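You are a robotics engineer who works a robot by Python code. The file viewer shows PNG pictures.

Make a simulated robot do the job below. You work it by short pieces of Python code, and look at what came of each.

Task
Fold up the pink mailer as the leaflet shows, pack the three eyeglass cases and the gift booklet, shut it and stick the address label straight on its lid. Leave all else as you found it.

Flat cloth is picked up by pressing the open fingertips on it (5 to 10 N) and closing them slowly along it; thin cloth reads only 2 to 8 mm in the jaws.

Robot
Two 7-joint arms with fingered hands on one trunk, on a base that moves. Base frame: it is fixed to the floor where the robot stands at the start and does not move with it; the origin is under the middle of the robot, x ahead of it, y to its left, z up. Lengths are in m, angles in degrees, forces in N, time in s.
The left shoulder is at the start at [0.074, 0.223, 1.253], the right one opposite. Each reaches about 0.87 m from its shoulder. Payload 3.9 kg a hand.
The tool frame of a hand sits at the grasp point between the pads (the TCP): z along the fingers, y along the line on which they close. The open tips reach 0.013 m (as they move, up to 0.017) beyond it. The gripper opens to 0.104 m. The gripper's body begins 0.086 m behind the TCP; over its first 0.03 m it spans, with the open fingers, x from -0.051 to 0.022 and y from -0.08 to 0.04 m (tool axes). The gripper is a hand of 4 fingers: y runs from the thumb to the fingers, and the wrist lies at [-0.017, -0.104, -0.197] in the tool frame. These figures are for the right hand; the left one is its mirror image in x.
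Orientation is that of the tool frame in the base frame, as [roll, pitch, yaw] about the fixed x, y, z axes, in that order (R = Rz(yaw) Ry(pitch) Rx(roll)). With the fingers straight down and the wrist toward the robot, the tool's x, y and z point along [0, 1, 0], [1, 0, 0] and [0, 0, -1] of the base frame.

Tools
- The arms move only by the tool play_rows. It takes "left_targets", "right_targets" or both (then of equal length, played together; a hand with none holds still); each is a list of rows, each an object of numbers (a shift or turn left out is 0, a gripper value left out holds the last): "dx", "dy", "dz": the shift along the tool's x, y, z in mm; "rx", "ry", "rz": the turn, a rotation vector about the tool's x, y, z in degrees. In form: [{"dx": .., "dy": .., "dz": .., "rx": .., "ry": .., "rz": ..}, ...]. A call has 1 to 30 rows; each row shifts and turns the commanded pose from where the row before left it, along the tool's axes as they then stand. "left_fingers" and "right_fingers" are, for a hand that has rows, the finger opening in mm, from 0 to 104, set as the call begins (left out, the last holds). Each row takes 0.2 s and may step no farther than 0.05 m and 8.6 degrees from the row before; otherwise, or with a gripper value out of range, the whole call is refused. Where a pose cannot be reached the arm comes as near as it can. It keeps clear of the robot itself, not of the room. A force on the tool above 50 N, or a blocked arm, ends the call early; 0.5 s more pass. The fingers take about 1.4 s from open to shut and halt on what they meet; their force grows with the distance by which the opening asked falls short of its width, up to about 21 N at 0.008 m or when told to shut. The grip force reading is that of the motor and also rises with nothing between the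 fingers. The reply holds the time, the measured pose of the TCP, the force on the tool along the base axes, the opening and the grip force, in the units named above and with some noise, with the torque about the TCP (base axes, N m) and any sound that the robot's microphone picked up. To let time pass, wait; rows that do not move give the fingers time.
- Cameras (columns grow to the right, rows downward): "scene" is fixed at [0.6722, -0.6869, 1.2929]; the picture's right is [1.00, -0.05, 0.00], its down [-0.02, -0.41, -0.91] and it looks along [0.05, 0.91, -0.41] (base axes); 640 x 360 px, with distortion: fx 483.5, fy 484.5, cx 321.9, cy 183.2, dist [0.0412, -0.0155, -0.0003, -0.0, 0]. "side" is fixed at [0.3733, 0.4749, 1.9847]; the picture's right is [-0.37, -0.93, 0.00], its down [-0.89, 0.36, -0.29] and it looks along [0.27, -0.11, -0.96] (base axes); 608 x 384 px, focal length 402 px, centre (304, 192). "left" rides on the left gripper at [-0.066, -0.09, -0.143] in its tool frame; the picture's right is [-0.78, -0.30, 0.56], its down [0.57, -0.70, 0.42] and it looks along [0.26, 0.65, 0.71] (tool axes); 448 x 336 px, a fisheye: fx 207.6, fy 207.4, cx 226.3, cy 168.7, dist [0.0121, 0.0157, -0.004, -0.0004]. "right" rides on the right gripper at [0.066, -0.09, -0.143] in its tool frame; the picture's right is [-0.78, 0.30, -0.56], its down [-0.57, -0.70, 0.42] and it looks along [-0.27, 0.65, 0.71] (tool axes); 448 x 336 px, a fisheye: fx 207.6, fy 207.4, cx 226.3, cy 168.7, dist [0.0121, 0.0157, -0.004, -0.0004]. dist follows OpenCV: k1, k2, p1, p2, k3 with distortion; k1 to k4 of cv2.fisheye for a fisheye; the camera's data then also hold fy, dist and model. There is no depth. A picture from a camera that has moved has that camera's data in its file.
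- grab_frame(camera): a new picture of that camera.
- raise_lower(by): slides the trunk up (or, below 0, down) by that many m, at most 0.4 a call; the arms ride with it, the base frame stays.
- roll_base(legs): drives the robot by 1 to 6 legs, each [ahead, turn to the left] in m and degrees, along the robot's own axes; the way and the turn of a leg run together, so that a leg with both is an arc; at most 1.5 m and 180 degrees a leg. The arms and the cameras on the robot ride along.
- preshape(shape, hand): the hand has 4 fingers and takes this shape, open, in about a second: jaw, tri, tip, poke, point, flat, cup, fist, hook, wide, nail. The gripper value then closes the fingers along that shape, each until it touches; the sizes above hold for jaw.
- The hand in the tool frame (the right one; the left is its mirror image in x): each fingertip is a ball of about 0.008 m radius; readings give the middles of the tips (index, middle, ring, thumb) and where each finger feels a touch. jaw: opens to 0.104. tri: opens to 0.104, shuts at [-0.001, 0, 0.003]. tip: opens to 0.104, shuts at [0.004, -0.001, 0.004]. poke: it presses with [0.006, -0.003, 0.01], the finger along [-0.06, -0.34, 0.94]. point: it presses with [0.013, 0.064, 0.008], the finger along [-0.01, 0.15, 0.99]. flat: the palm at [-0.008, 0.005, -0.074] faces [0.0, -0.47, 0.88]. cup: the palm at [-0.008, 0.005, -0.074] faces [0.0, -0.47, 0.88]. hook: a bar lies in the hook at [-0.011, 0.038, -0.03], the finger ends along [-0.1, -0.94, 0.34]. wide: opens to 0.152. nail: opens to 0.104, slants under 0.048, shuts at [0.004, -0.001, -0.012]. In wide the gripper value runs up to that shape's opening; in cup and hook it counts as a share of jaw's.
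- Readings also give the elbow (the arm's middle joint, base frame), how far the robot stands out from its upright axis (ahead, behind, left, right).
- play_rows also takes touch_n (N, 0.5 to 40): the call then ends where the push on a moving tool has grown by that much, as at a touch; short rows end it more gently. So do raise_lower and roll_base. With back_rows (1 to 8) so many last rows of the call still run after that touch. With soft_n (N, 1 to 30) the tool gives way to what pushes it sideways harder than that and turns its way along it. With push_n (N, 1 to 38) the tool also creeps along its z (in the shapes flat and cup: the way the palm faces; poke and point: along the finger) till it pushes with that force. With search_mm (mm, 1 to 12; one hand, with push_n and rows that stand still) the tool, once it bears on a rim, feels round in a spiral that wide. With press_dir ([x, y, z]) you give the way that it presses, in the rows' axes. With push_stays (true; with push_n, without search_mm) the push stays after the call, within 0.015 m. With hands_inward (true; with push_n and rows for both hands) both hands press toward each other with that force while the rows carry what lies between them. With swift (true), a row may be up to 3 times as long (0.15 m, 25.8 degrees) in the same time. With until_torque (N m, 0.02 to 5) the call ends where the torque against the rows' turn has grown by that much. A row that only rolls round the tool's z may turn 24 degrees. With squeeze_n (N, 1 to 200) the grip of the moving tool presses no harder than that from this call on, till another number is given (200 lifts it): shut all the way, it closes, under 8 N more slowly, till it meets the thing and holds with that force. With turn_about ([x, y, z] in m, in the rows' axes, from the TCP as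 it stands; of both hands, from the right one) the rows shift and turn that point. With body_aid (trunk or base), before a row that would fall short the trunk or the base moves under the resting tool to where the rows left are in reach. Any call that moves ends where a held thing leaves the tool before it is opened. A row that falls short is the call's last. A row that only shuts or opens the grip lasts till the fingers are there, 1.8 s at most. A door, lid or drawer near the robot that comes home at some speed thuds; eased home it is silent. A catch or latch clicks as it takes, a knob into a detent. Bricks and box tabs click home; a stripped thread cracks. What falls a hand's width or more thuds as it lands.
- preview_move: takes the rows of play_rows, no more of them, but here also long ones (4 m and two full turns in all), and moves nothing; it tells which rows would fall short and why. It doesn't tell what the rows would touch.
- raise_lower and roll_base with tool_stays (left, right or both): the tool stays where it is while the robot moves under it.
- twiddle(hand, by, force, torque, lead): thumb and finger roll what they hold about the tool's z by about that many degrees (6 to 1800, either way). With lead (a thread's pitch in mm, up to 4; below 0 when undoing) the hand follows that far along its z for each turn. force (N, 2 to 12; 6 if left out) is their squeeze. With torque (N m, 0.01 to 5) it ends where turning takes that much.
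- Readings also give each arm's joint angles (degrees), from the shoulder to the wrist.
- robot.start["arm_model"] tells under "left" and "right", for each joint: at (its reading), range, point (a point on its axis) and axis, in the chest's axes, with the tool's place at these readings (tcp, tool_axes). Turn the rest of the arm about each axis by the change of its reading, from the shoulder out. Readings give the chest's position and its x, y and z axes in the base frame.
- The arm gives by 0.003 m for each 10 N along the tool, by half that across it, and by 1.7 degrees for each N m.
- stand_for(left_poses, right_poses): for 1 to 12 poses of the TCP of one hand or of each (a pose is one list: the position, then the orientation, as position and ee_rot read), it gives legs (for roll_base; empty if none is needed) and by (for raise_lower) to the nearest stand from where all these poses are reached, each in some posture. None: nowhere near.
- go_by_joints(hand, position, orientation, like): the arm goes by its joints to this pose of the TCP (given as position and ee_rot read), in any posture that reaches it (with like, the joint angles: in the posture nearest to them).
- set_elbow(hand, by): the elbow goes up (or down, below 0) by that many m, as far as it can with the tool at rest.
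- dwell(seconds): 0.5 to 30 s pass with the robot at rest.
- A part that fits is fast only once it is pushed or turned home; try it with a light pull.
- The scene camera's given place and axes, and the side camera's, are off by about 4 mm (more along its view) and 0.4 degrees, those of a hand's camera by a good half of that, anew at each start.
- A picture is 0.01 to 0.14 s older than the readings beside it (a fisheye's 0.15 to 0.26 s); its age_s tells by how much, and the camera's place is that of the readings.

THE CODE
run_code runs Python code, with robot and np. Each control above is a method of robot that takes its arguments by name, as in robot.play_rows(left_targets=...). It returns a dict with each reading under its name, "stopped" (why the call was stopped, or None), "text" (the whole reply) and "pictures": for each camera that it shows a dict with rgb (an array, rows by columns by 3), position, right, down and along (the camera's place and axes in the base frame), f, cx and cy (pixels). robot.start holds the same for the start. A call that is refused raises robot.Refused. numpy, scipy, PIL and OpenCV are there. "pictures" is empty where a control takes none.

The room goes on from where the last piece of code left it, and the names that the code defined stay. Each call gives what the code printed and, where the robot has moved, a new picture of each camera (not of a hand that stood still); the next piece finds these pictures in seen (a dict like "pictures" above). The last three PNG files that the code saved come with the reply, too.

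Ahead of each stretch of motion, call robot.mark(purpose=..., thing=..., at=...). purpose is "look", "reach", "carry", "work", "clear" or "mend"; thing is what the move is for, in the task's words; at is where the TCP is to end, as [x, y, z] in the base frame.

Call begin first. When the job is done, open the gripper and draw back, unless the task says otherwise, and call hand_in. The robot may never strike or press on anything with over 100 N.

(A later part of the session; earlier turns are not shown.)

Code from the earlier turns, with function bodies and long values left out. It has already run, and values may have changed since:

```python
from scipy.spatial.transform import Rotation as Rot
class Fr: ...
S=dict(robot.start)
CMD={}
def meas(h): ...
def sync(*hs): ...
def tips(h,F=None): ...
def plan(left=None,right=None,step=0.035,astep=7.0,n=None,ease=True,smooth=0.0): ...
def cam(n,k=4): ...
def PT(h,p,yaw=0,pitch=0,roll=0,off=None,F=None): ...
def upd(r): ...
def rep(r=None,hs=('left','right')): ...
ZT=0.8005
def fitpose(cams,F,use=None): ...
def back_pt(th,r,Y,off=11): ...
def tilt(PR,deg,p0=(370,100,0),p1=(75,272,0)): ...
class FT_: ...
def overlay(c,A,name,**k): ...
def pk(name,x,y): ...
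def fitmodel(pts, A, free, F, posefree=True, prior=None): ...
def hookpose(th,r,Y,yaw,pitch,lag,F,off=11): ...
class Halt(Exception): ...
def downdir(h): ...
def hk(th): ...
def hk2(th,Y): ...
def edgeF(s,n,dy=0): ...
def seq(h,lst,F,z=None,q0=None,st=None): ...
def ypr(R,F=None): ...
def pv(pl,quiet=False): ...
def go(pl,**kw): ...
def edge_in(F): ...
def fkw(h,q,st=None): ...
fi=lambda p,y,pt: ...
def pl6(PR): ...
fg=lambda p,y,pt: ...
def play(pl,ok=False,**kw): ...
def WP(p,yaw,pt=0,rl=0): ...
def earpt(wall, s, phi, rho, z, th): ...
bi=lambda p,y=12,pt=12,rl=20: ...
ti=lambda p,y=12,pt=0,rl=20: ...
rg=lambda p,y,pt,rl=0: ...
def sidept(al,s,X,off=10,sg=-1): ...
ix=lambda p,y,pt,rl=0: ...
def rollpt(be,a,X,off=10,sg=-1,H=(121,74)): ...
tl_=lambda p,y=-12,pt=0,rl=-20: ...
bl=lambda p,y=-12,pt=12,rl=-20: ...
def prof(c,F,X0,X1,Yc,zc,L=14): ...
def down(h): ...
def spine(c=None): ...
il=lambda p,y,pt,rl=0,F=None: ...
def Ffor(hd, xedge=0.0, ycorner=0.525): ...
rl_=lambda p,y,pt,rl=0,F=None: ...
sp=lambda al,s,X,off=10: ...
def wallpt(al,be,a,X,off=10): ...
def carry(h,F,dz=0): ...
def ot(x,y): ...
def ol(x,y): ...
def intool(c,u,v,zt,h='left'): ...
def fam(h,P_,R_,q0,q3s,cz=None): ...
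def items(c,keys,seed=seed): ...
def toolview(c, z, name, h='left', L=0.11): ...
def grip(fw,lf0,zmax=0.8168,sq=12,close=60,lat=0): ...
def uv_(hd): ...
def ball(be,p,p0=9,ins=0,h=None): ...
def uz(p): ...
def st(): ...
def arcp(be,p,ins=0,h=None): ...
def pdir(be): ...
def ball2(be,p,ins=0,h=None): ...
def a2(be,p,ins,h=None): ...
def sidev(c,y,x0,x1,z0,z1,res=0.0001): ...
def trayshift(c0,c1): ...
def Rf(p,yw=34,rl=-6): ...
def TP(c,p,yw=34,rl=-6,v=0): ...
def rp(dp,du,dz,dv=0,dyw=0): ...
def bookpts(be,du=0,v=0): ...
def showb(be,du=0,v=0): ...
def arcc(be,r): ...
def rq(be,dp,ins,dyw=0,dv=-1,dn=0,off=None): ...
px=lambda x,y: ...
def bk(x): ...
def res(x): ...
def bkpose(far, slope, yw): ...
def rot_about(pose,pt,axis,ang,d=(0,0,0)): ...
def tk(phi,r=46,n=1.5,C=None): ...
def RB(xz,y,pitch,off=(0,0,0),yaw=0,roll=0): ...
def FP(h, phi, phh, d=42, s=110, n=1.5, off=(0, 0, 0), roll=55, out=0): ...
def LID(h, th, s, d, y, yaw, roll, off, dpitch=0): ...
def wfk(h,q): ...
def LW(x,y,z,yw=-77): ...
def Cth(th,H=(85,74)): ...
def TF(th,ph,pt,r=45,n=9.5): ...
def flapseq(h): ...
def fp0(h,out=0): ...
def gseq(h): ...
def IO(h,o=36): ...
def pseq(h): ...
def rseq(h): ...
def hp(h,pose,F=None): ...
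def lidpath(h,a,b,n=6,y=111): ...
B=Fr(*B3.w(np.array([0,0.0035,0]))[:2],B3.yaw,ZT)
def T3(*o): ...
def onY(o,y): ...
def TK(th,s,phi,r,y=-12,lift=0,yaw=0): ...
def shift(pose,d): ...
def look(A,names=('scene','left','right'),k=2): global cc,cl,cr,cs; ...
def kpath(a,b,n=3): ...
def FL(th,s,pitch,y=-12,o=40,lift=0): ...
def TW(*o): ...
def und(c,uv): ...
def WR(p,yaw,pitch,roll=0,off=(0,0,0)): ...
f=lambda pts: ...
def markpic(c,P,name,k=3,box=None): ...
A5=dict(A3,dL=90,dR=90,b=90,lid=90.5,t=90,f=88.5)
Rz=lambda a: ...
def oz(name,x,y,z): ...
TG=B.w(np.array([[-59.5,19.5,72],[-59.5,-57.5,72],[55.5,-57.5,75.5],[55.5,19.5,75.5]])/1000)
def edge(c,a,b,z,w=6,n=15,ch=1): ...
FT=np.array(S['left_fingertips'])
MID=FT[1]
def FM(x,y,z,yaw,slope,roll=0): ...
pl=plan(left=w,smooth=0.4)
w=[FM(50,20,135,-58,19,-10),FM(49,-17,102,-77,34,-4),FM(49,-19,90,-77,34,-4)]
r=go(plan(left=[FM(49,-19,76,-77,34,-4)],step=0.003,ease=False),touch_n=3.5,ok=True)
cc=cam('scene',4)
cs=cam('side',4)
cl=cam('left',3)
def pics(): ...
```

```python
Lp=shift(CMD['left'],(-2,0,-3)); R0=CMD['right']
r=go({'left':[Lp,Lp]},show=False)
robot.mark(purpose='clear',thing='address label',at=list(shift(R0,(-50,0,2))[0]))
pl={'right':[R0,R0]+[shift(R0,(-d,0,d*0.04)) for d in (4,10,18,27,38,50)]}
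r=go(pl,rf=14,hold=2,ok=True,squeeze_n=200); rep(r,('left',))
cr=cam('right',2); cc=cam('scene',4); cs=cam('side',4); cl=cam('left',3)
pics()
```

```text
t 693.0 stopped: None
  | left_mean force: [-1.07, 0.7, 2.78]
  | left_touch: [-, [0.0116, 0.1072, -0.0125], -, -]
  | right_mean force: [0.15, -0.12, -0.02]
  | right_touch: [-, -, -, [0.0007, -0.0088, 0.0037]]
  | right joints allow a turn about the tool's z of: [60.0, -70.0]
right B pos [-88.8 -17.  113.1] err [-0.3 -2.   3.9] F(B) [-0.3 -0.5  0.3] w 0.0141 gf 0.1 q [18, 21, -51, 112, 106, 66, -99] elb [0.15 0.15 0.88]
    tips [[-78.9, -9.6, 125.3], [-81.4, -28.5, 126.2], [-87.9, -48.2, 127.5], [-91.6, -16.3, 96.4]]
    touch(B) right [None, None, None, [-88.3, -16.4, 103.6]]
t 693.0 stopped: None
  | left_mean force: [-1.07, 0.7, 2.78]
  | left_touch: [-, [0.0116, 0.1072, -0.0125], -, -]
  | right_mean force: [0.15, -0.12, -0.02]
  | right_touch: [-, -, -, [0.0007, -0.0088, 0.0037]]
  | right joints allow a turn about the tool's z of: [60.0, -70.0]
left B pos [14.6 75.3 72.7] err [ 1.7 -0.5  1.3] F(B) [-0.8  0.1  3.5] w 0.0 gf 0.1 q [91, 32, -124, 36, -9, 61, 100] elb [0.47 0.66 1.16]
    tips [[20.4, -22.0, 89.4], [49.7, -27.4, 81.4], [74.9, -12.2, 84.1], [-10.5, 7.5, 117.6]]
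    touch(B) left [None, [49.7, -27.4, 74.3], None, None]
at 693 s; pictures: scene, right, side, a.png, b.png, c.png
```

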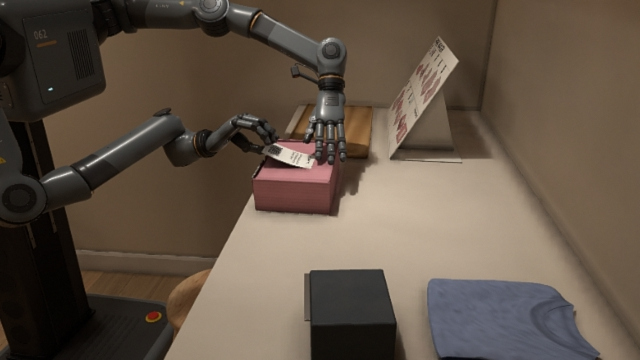

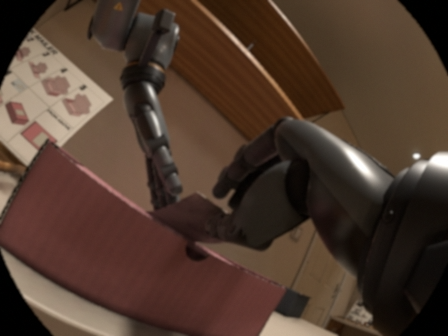

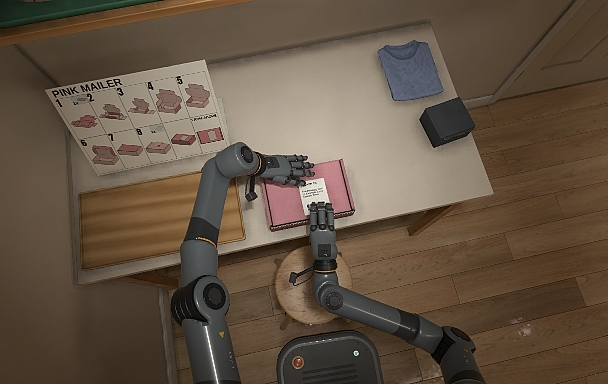

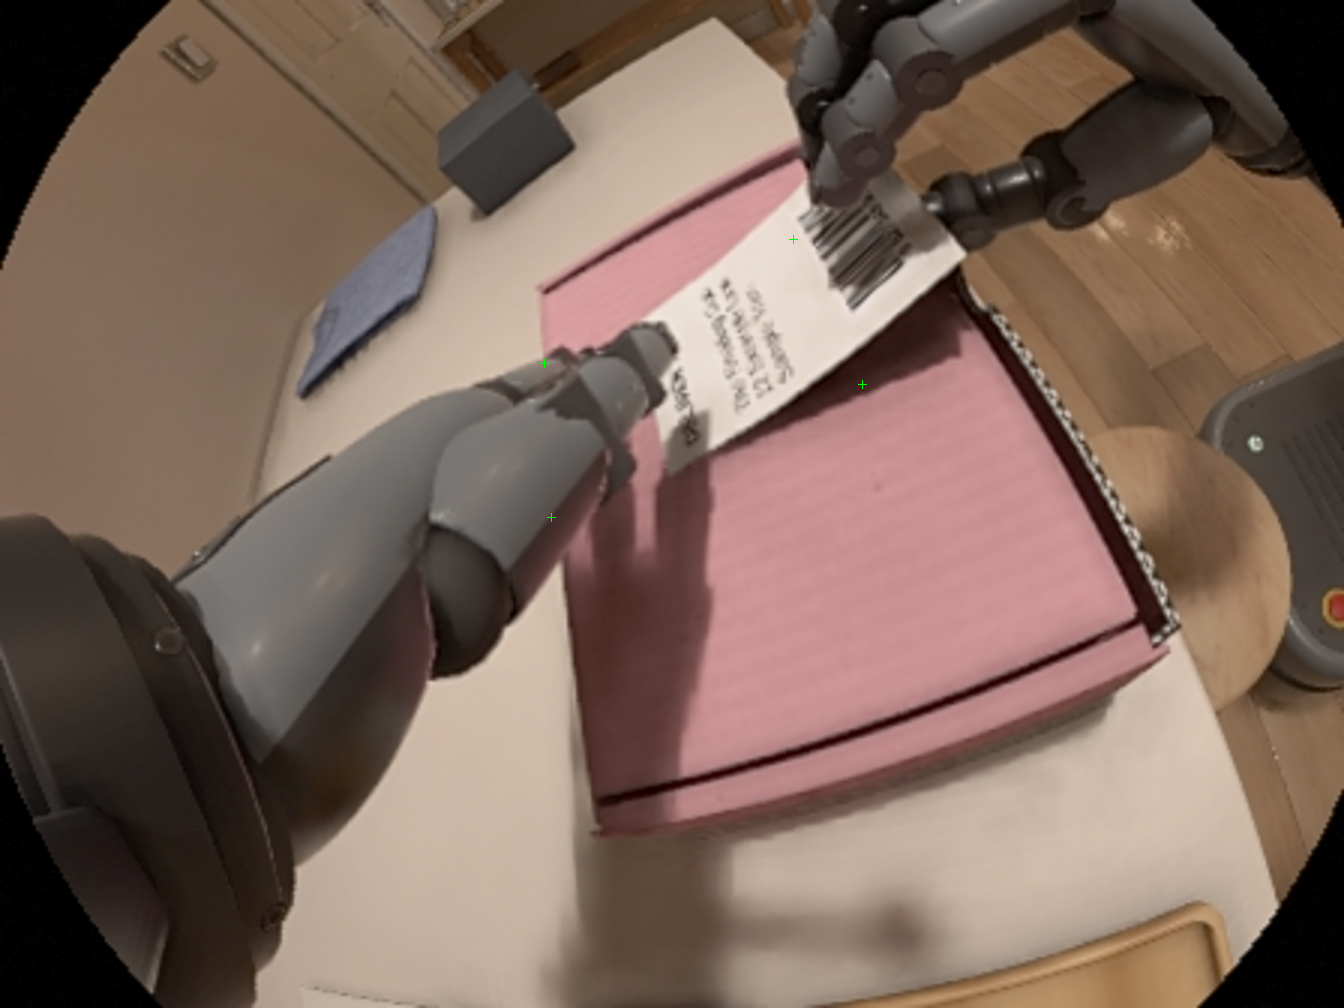

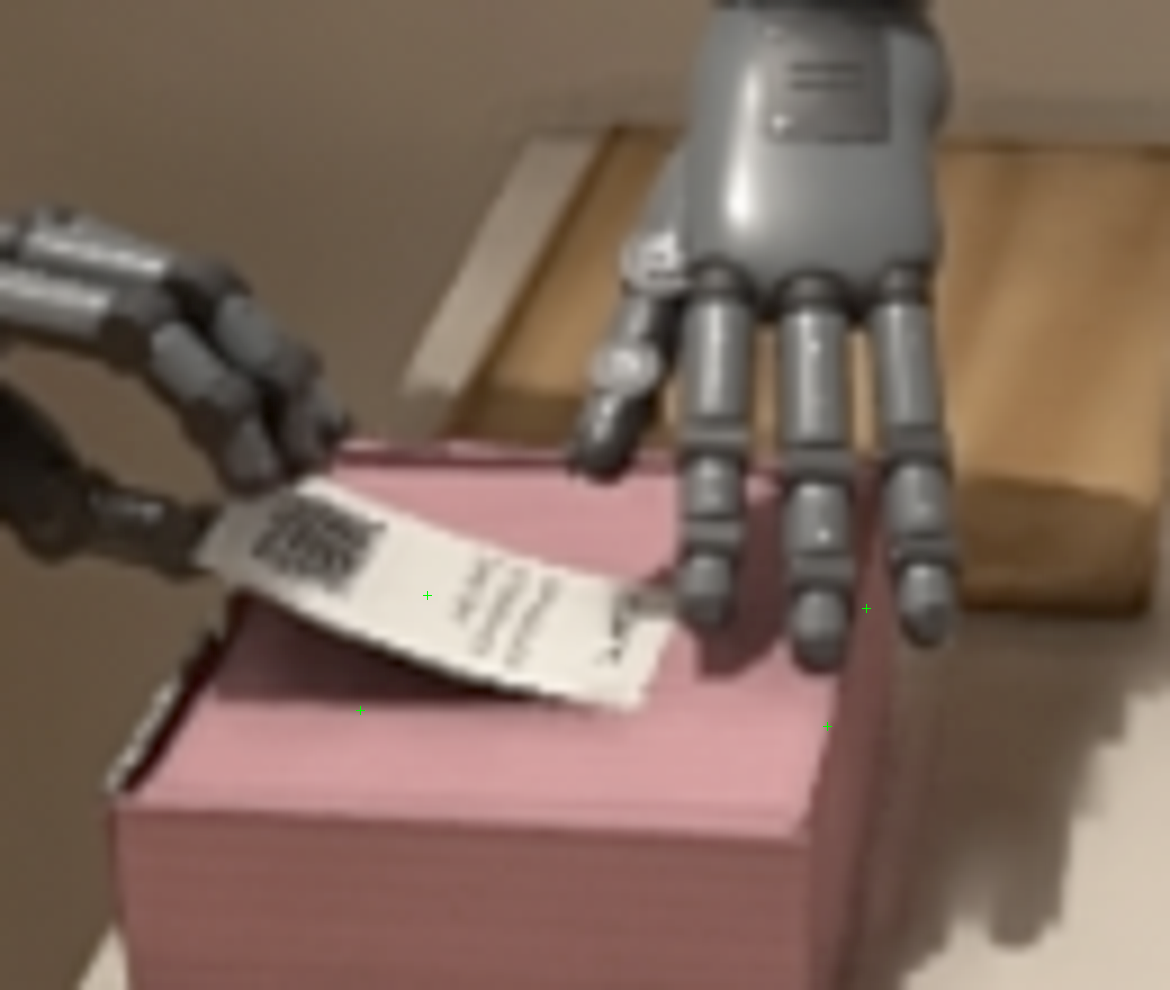

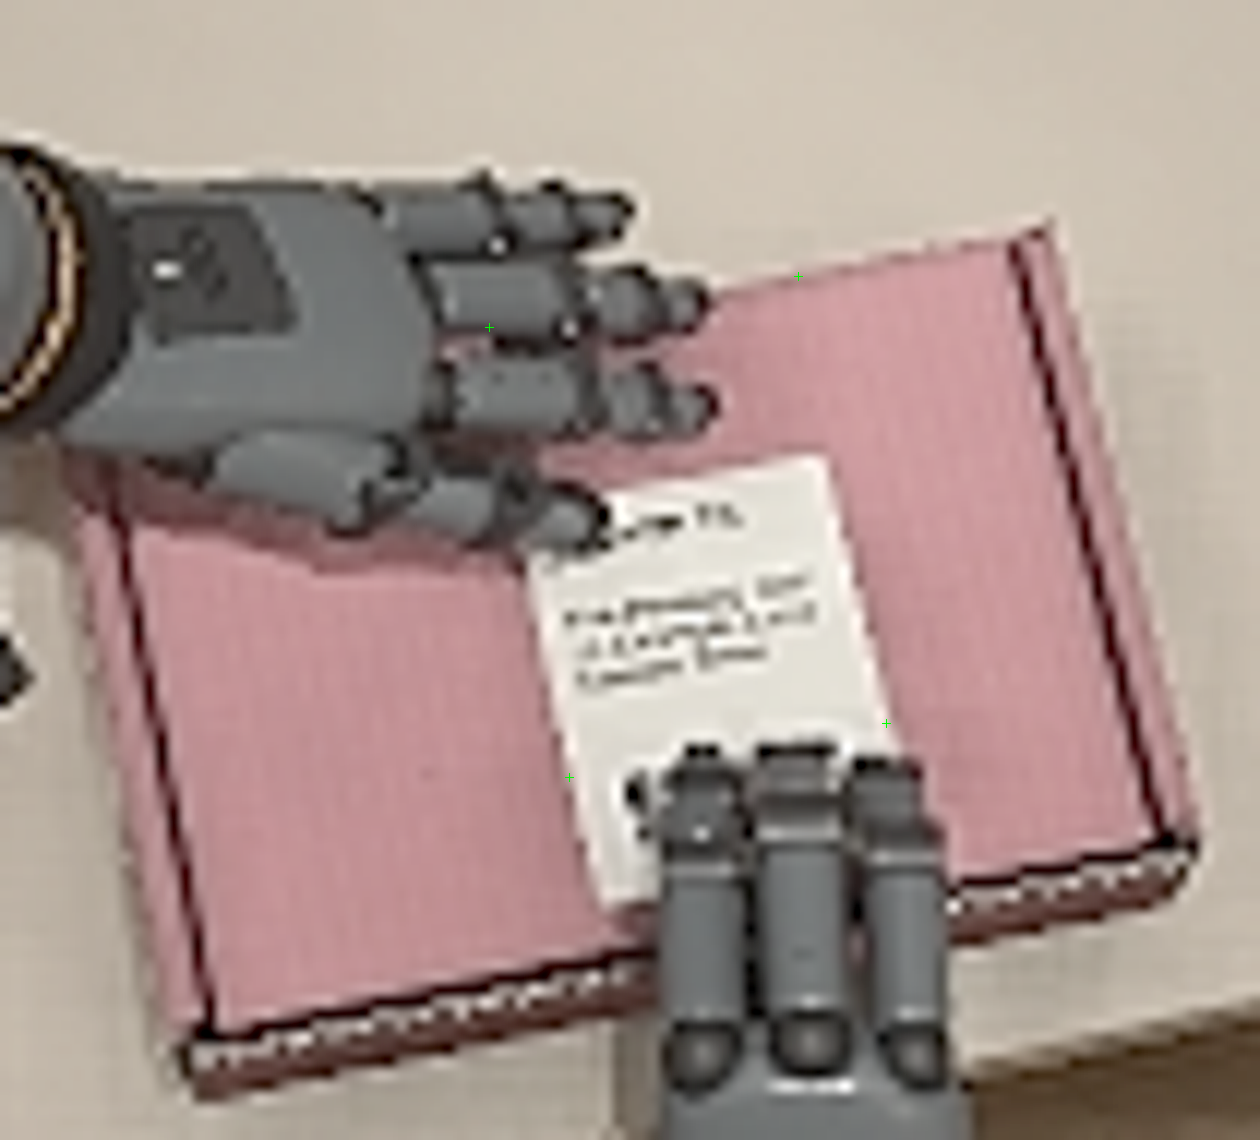

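```python
old=np.array([oz('c.png',1012,163,75),oz('c.png',190,928,72),oz('c.png',1135,765,72)])[:,:2]
new=np.array([oz('c.png',1012,241,75),oz('c.png',213,1028,72),oz('c.png',1160,838,72)])[:,:2]
def rigid(a,b):
    ca,cb=a.mean(0),b.mean(0); H_=(a-ca).T@(b-cb); th=np.arctan2(H_[0,1]-H_[1,0],H_[0,0]+H_[1,1]); R=np.array([[np.cos(th),-np.sin(th)],[np.sin(th),np.cos(th)]]); return np.degrees(th),cb-R@ca
th,t=rigid(old,new); print(th,t)
Bold=B
B=Fr(*Bold.w(np.r_[t,0]/1000)[:2],Bold.yaw+th,ZT); print(B.o,B.yaw)
print('lid right gap',edge(cs,(-70,-113),(70,-113),74,w=0.1) if False else '', 'lid back',edge(cs,(76,-40),(76,-105),75),'left wall outer',edge(cs,(-75,125),(30,125),75))
print('label far',edge(cs,(30,0),(30,-55),76,w=7,n=8),'right side',edge(cs,(25,-58),(-15,-58),78,w=6,n=8))
print('far right',T3(pk('b.png',640,710),pk('c.png',822,452)),'near left',T3(pk('a.png',966,256),pk('c.png',607,908)),'far left',oz('a.png',668,476,75.5))
print(tips('right',B)*1000,tips('left',B)*1000, ypr(meas('right')[1]))
overlay(cs,A5,'d.png',only=['floor','lid','f','b','sR','sL'])
markpic(cr,TG,'e.png',8,(130,150,280,280))
```

```text
1.6169496386097955 [-22.3595   0.8434]
[0.6856 0.346  0.8005] -10.174140229687564
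lid right gap  lid back (array([ 77.2, -72.5]), -89.69) left wall outer (array([-22.5, 127.6]), -0.32)
label far (array([ 30. , -27.5]), -89.9) right side (array([  5. , -56.6]), -178.47)
far right (array([ 30.2, -56.5,  75.7]), [array([ 0., -0.]), array([0., 0.])]) near left (array([-77.1,  18.9, 103.5]), [array([0.1, 0. ]), array([ 0., -0.])]) far left [31.2 22.4 75.5]
[[-56.8066  -8.8684 125.3234]
 [-59.8068 -27.6297 126.2369]
 [-66.9175 -47.2076 127.5061]
 [-69.7208 -15.2287  96.3756]] [[ 42.0572 -24.085   89.368 ]
 [ 71.2272 -30.263   81.355 ]
 [ 96.8497 -15.7531  84.055 ]
 [ 12.0241   6.3613 117.6247]] (np.float64(-9.7), np.float64(70.1), np.float64(-0.1))
at 693 s; pictures: d.png, e.png
```

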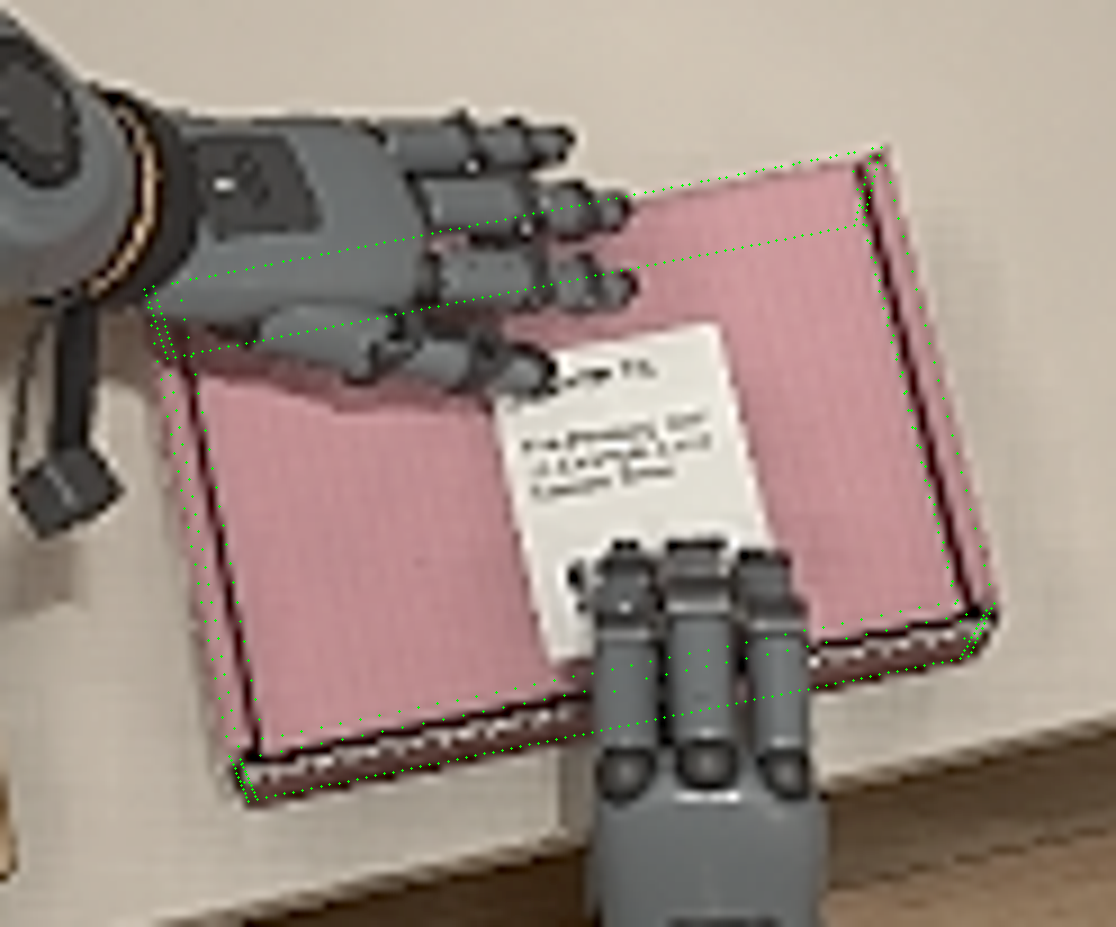

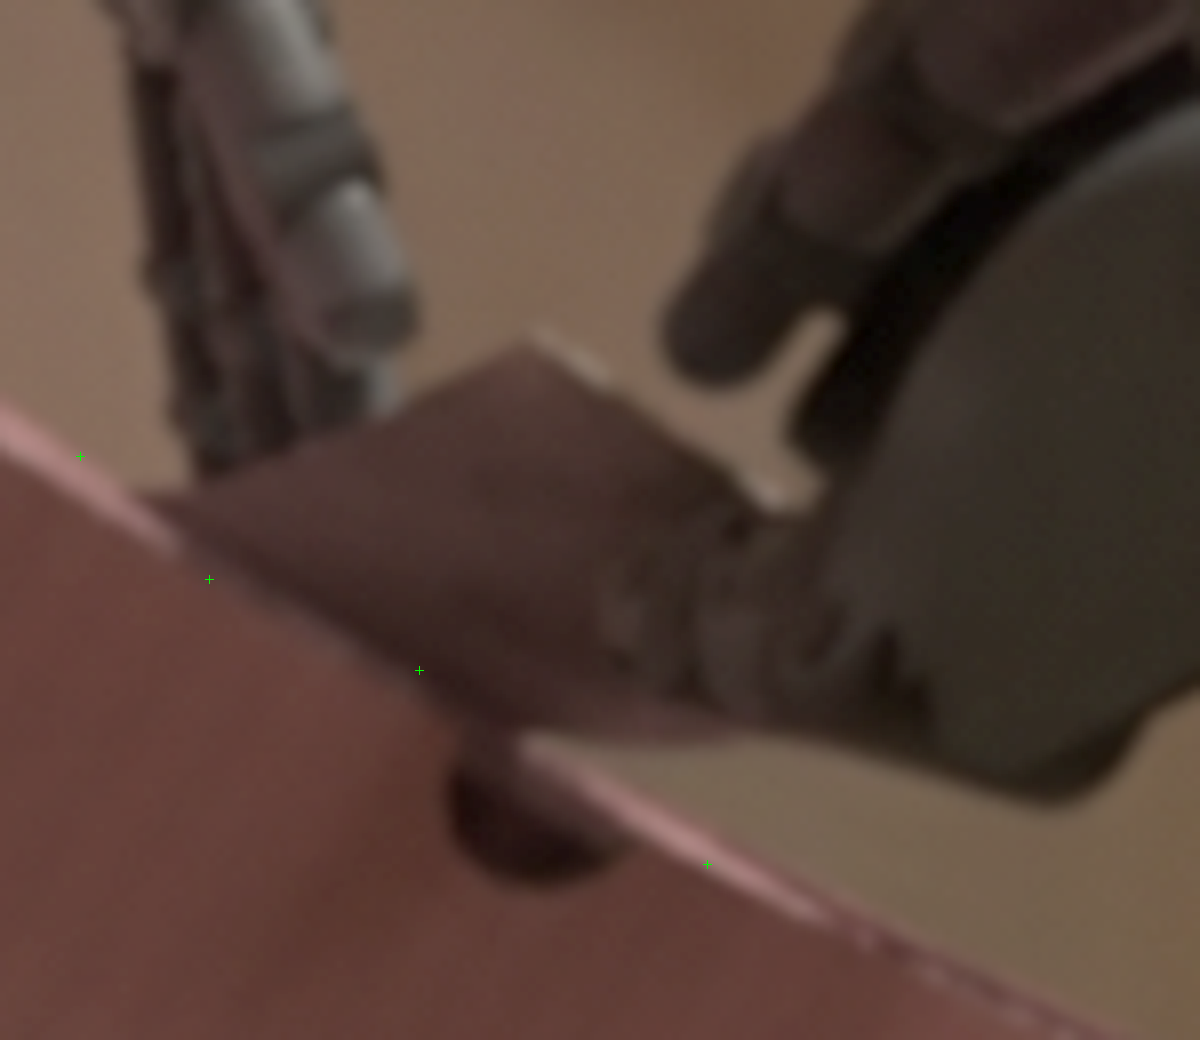

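```python
sync('left')
FT=np.array([[-16.3,100.5,-27.5],[11.6,104.5,-21.5],[38.6,100,-26],[-44.4,55,-48]])/1000
print(np.array(S['left_fingertips'])*1000)
Lp=[shift(CMD['left'],(-2,4,10)),shift(CMD['left'],(-10,40,14)),shift(CMD['left'],(-16,72,14))]
robot.mark(purpose='mend',thing='address label',at=list(Lp[-1][0]))
pl=plan(left=Lp,step=0.02,smooth=0.3); pl['right']=[CMD['right']]*len(pl['left'])
r=go(pl,rf=0,squeeze_n=8,hold=1)
R0=CMD['right']
w=[shift(R0,(7,0,14)),shift(R0,(15,0,28)),shift(R0,(20,0,40))]
robot.mark(purpose='mend',thing='address label',at=list(w[-1][0]))
r=go(plan(right=w,step=0.008),hold=2,ok=True)
TG=B.w(np.array([[-59.5,19.5,72],[-59.5,-57.5,72],[55.5,-57.5,75.5],[55.5,19.5,75.5]])/1000)
cr=cam('right',2); cc=cam('scene',4); cs=cam('side',4); cl=cam('left',3)
pics()
```

```text
[[-16.8  94.3 -24.6]
 [ 11.1 106.5 -19.5]
 [ 38.8  96.8 -23.1]
 [-42.2  56.3 -47.8]]
t 694.7 stopped: None
  | right_touch: [[0.0072, -0.0009, 0.0028], [-0.011, -0.0015, 0.0024], -, [-0.0001, -0.0014, 0.0026]]
  | left joints allow a turn about the tool's z of: [20.0, -50.0]
  | right joints allow a turn about the tool's z of: [60.0, -70.0]
left B pos [ 21.2 144.5  85.7] err [-1.9 -0.8 -1. ] F(B) [-1.1 -0.6  0.3] w 0.0 gf 0.1 q [93, 45, -123, 50, -13, 60, 98] elb [0.46 0.72 1.19]
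    tips [[24.5, 47.0, 101.7], [53.7, 42.1, 92.5], [79.3, 55.5, 96.4], [-5.6, 77.1, 130.2]]
right B pos [-66.7 -16.  113. ] err [-0.2 -2.1  3.8] F(B) [-0.4  0.7 -0.6] w 0.0 gf 8.2 q [18, 21, -51, 112, 106, 66, -99] elb [0.15 0.15 0.88]
    tips [[-60.8, -10.4, 116.3], [-64.3, -27.3, 117.1], [-71.1, -44.1, 114.4], [-68.6, -16.2, 104.4]]
    touch(B) right [[-63.2, -9.3, 111.2], [-66.9, -27.2, 110.8], None, [-64.8, -16.5, 110.8]]
t 696.6 stopped: None
  | left_mean force: [0.1, 0.09, 0.12]
  | right_mean force: [-0.03, -0.09, -0.23]
  | right_touch: [[0.0065, -0.0005, 0.0034], [-0.0108, -0.001, 0.0033], -, [0.0009, -0.0003, 0.0027]]
  | right joints allow a turn about the tool's z of: [50.0, -60.0]
right B pos [-48.1 -14.2 152.4] err [-1.5 -0.2  3.2] F(B) [-0.1 -0.2 -0.1] w 0.0 gf 7.8 q [22, 20, -47, 114, 112, 64, -105] elb [0.17 0.16 0.89]
    tips [[-42.1, -8.5, 155.7], [-45.7, -25.5, 156.5], [-52.5, -42.3, 153.8], [-50.0, -14.4, 143.8]]
    touch(B) right [[-44.0, -8.3, 150.8], [-47.2, -25.3, 150.4], None, [-45.5, -13.7, 151.2]]
at 697 s; pictures: scene, right, left, side, a.png, b.png, c.png
```

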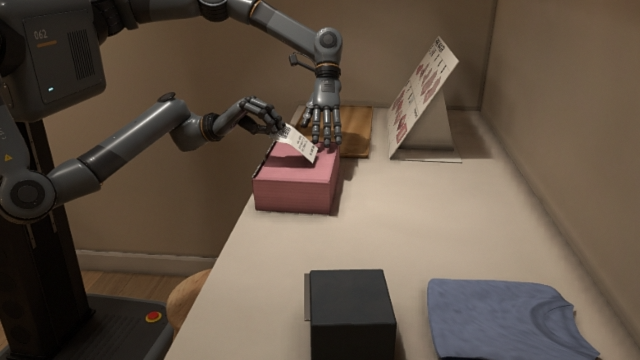

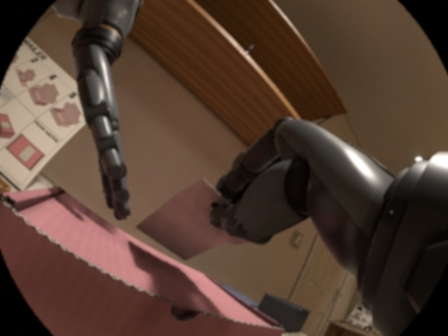

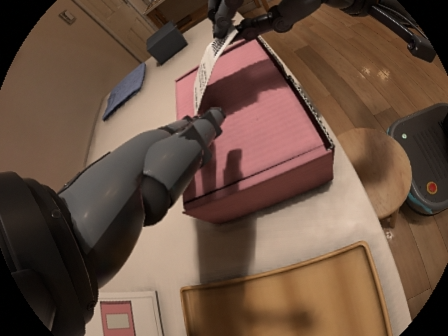

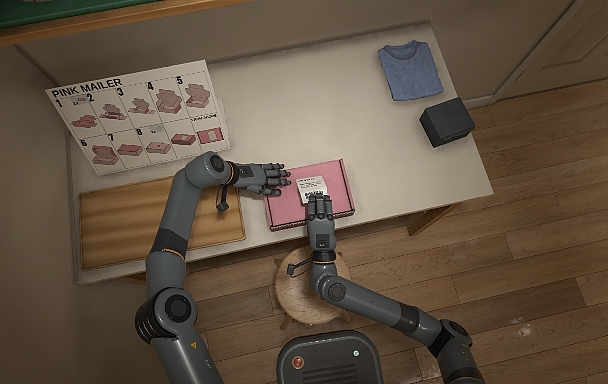

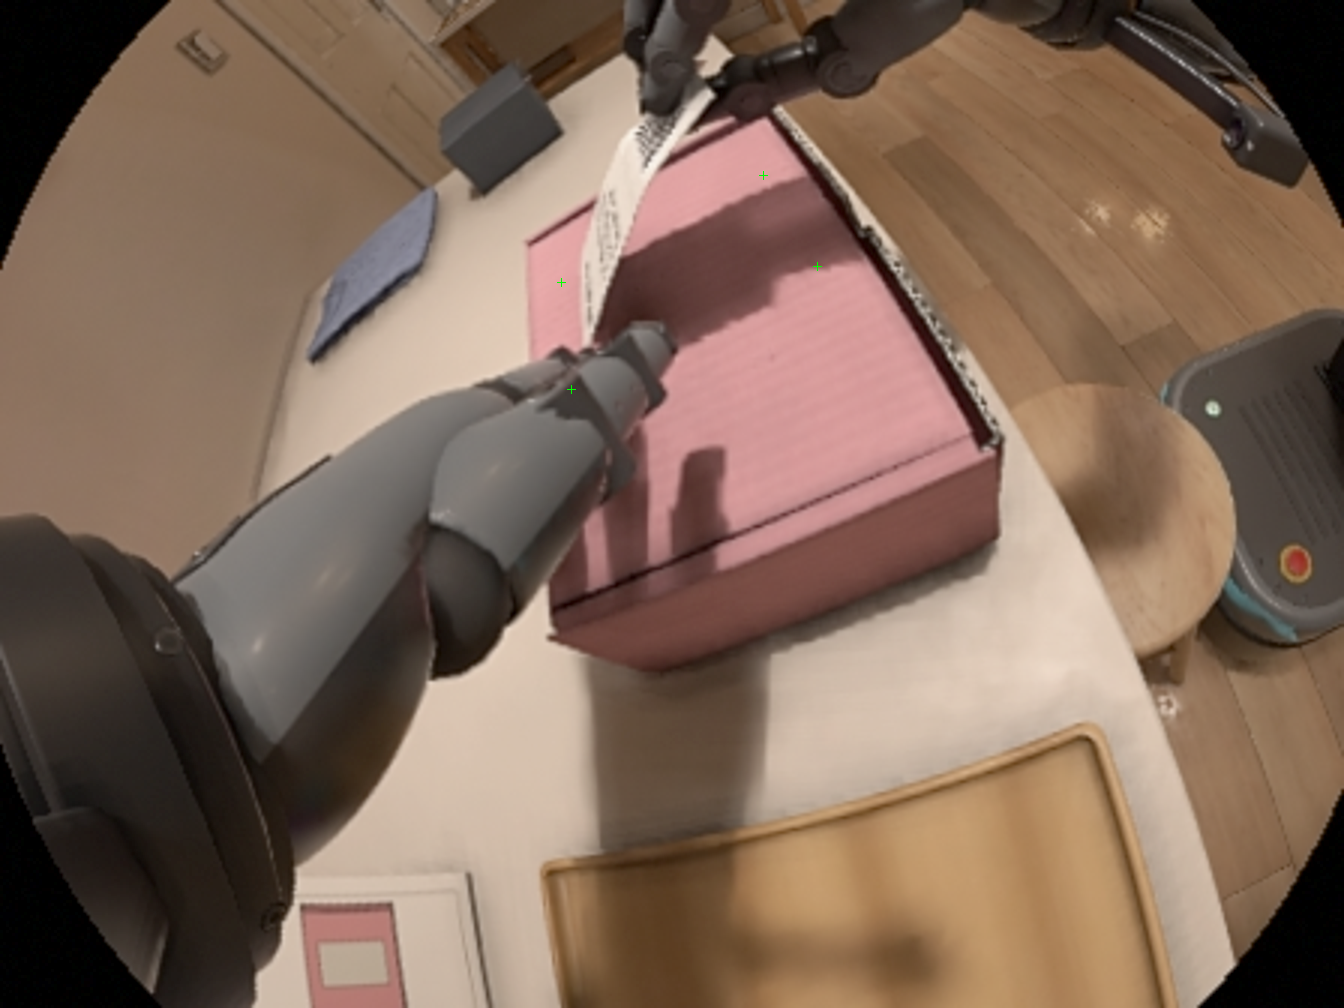

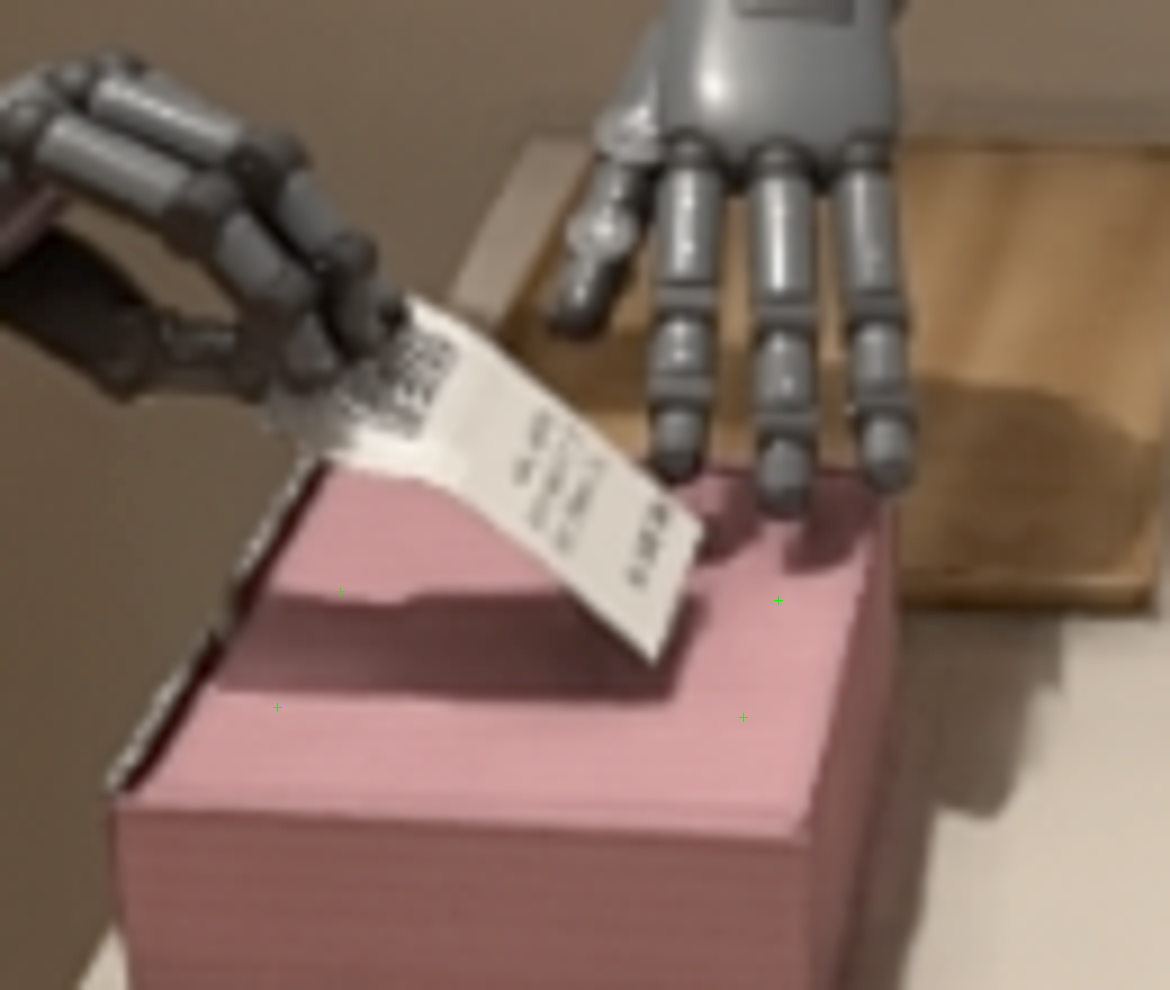

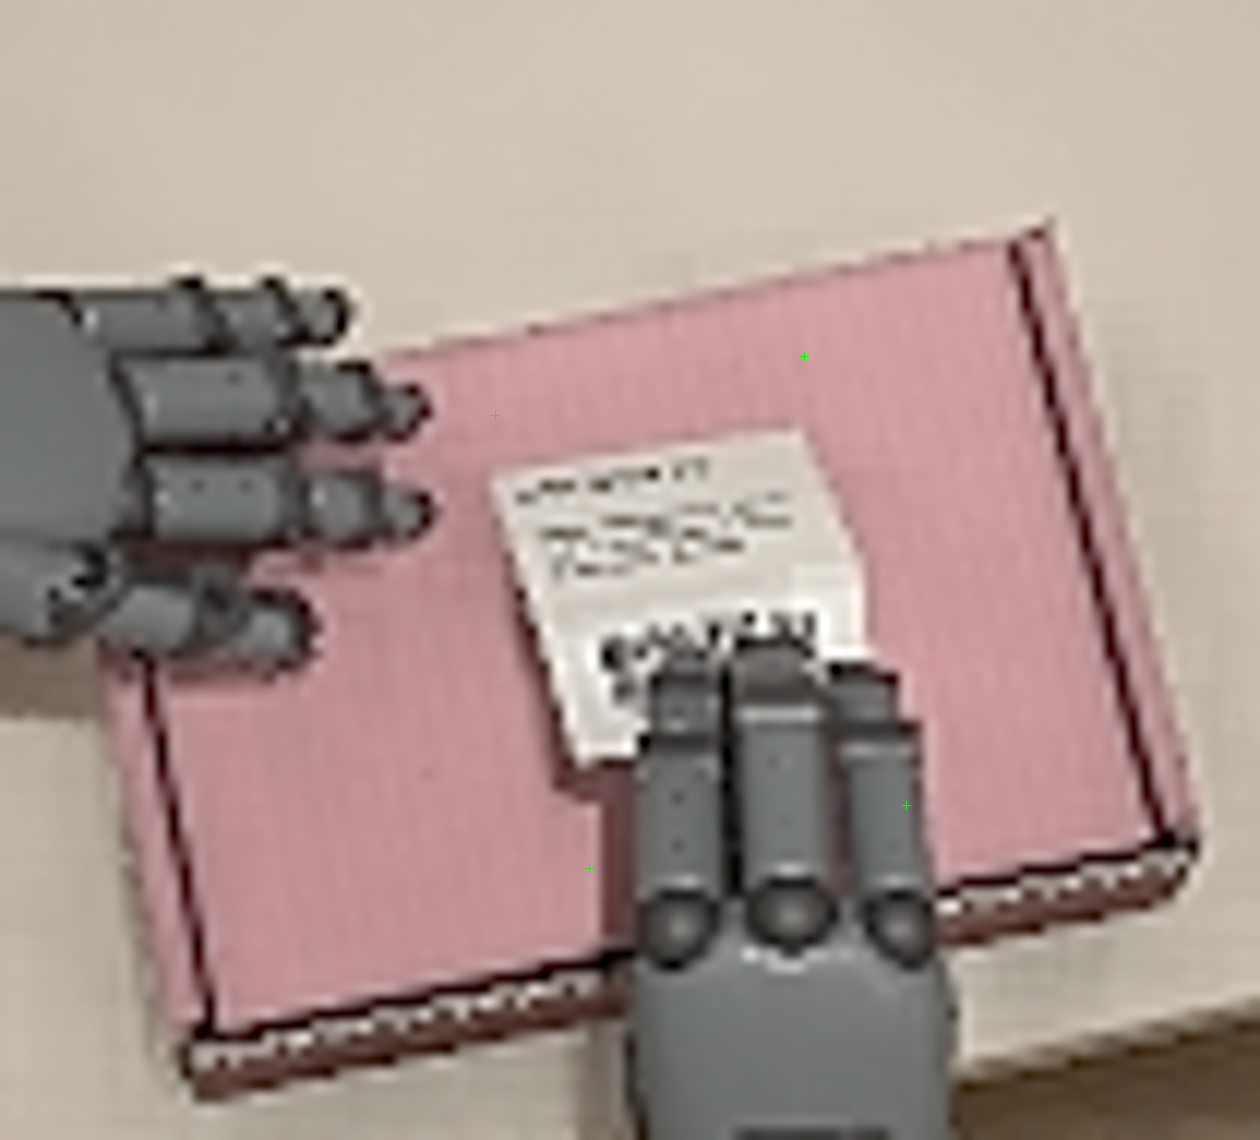

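```python
fl=T3(pk('b.png',706,520),pk('c.png',490,474)); fr=T3(pk('b.png',652,664),pk('c.png',802,425)); nl=T3(pk('a.png',716,95),pk('c.png',578,766))
print(fl,fr,nl,sep='\n')
print('edge yaw',np.degrees(np.arctan2(fr[0][0]-fl[0][0],fl[0][1]-fr[0][1])),'left side yaw',np.degrees(np.arctan2(fl[0][1]-nl[0][1],fl[0][0]-nl[0][0])))
markpic(cr,B.w(np.array([fl[0],fr[0]])/1000),'e.png',8,(120,160,270,280))
print('lid back',edge(cs,(76,30),(76,-105),75))
```

```text
(array([35.3, 24.6, 94.3]), [array([-0.2,  0.1]), array([-0.1, -0.2])])
(array([ 33.5, -52.2,  86.4]), [array([ 0.4, -0.1]), array([0.2, 0.3])])
(array([-56.4,  21.3, 157.6]), [array([ 0.7, -0.2]), array([ 0. , -0.2])])
edge yaw -1.3426240265377547 left side yaw 2.0610088796717942
lid back (array([ 77.1, -37.5]), -89.39)
at 697 s; pictures: e.png
```

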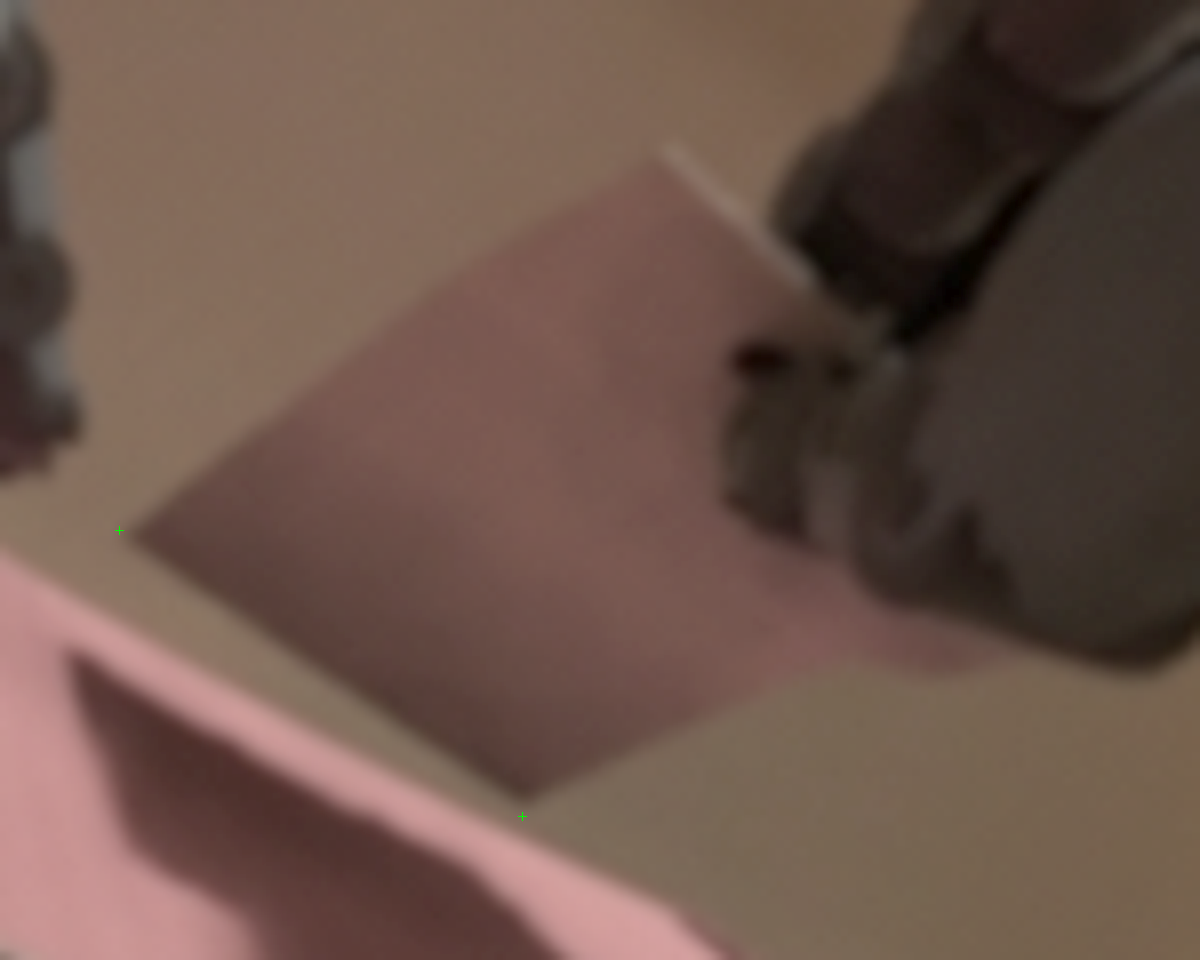

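```python
P0,R0=CMD['right']; Pm=meas('right')[0]
Rx=B.R@Rot.from_euler('x',-4.5,degrees=True).as_matrix()@B.R.T
fe=Pm+Rx@(B.w((fl[0]+fr[0])/2000)-Pm); print(B.b(fe)*1000)
Rn=Rz(1.6)@Rx@R0; Pn=fe+Rz(1.6)@(P0-fe)+(B.w(np.array([55.5,-19,80])/1000)-fe)
robot.mark(purpose='mend',thing='address label',at=list(Pn))
r=go(plan(right=[shift((Pn,Rn),(-6,0,6)),(Pn,Rn)],step=0.006,smooth=0.3),hold=2)
cr=cam('right',2); cc=cam('scene',4); cs=cam('side',4); cl=cam('left',3)
def pics2(): markpic(cr,TG,'a.png',8,(120,160,270,280)); markpic(cc,TG,'b.png',9,(240,90,370,200)); markpic(cs,TG,'c.png',12,(255,140,360,235))
pics2(); print('label far',edge(cs,(56,18),(56,-57),80,w=6))
```

```text
[ 34.4    -18.6697  90.5087]
t 698.3 stopped: None
  | left_mean force: [-0.09, -0.09, -0.04]
  | right_mean force: [-0.14, 0.28, -0.32]
  | right_touch: [[0.0076, -0.0016, 0.0028], [-0.0109, -0.0011, 0.0033], -, [-0.0004, -0.0004, 0.0028]]
  | right joints allow a turn about the tool's z of: [60.0, -60.0]
right B pos [-24.8 -17.  141.7] err [ 0.8 -0.4  3. ] F(B) [-0.6  0.3 -0.7] w 0.0 gf 7.7 q [24, 21, -46, 110, 112, 60, -105] elb [0.18 0.15 0.89]
    tips [[-19.0, -10.9, 144.5], [-22.2, -27.8, 146.7], [-28.5, -44.9, 145.3], [-26.7, -17.9, 133.2]]
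    touch(B) right [[-21.6, -10.0, 138.7], [-23.7, -28.3, 140.5], None, [-22.4, -17.8, 140.4]]
label far (array([ 54.2, -19.5]), -87.29)
at 698 s; pictures: scene, right, side, a.png, b.png, c.png
```

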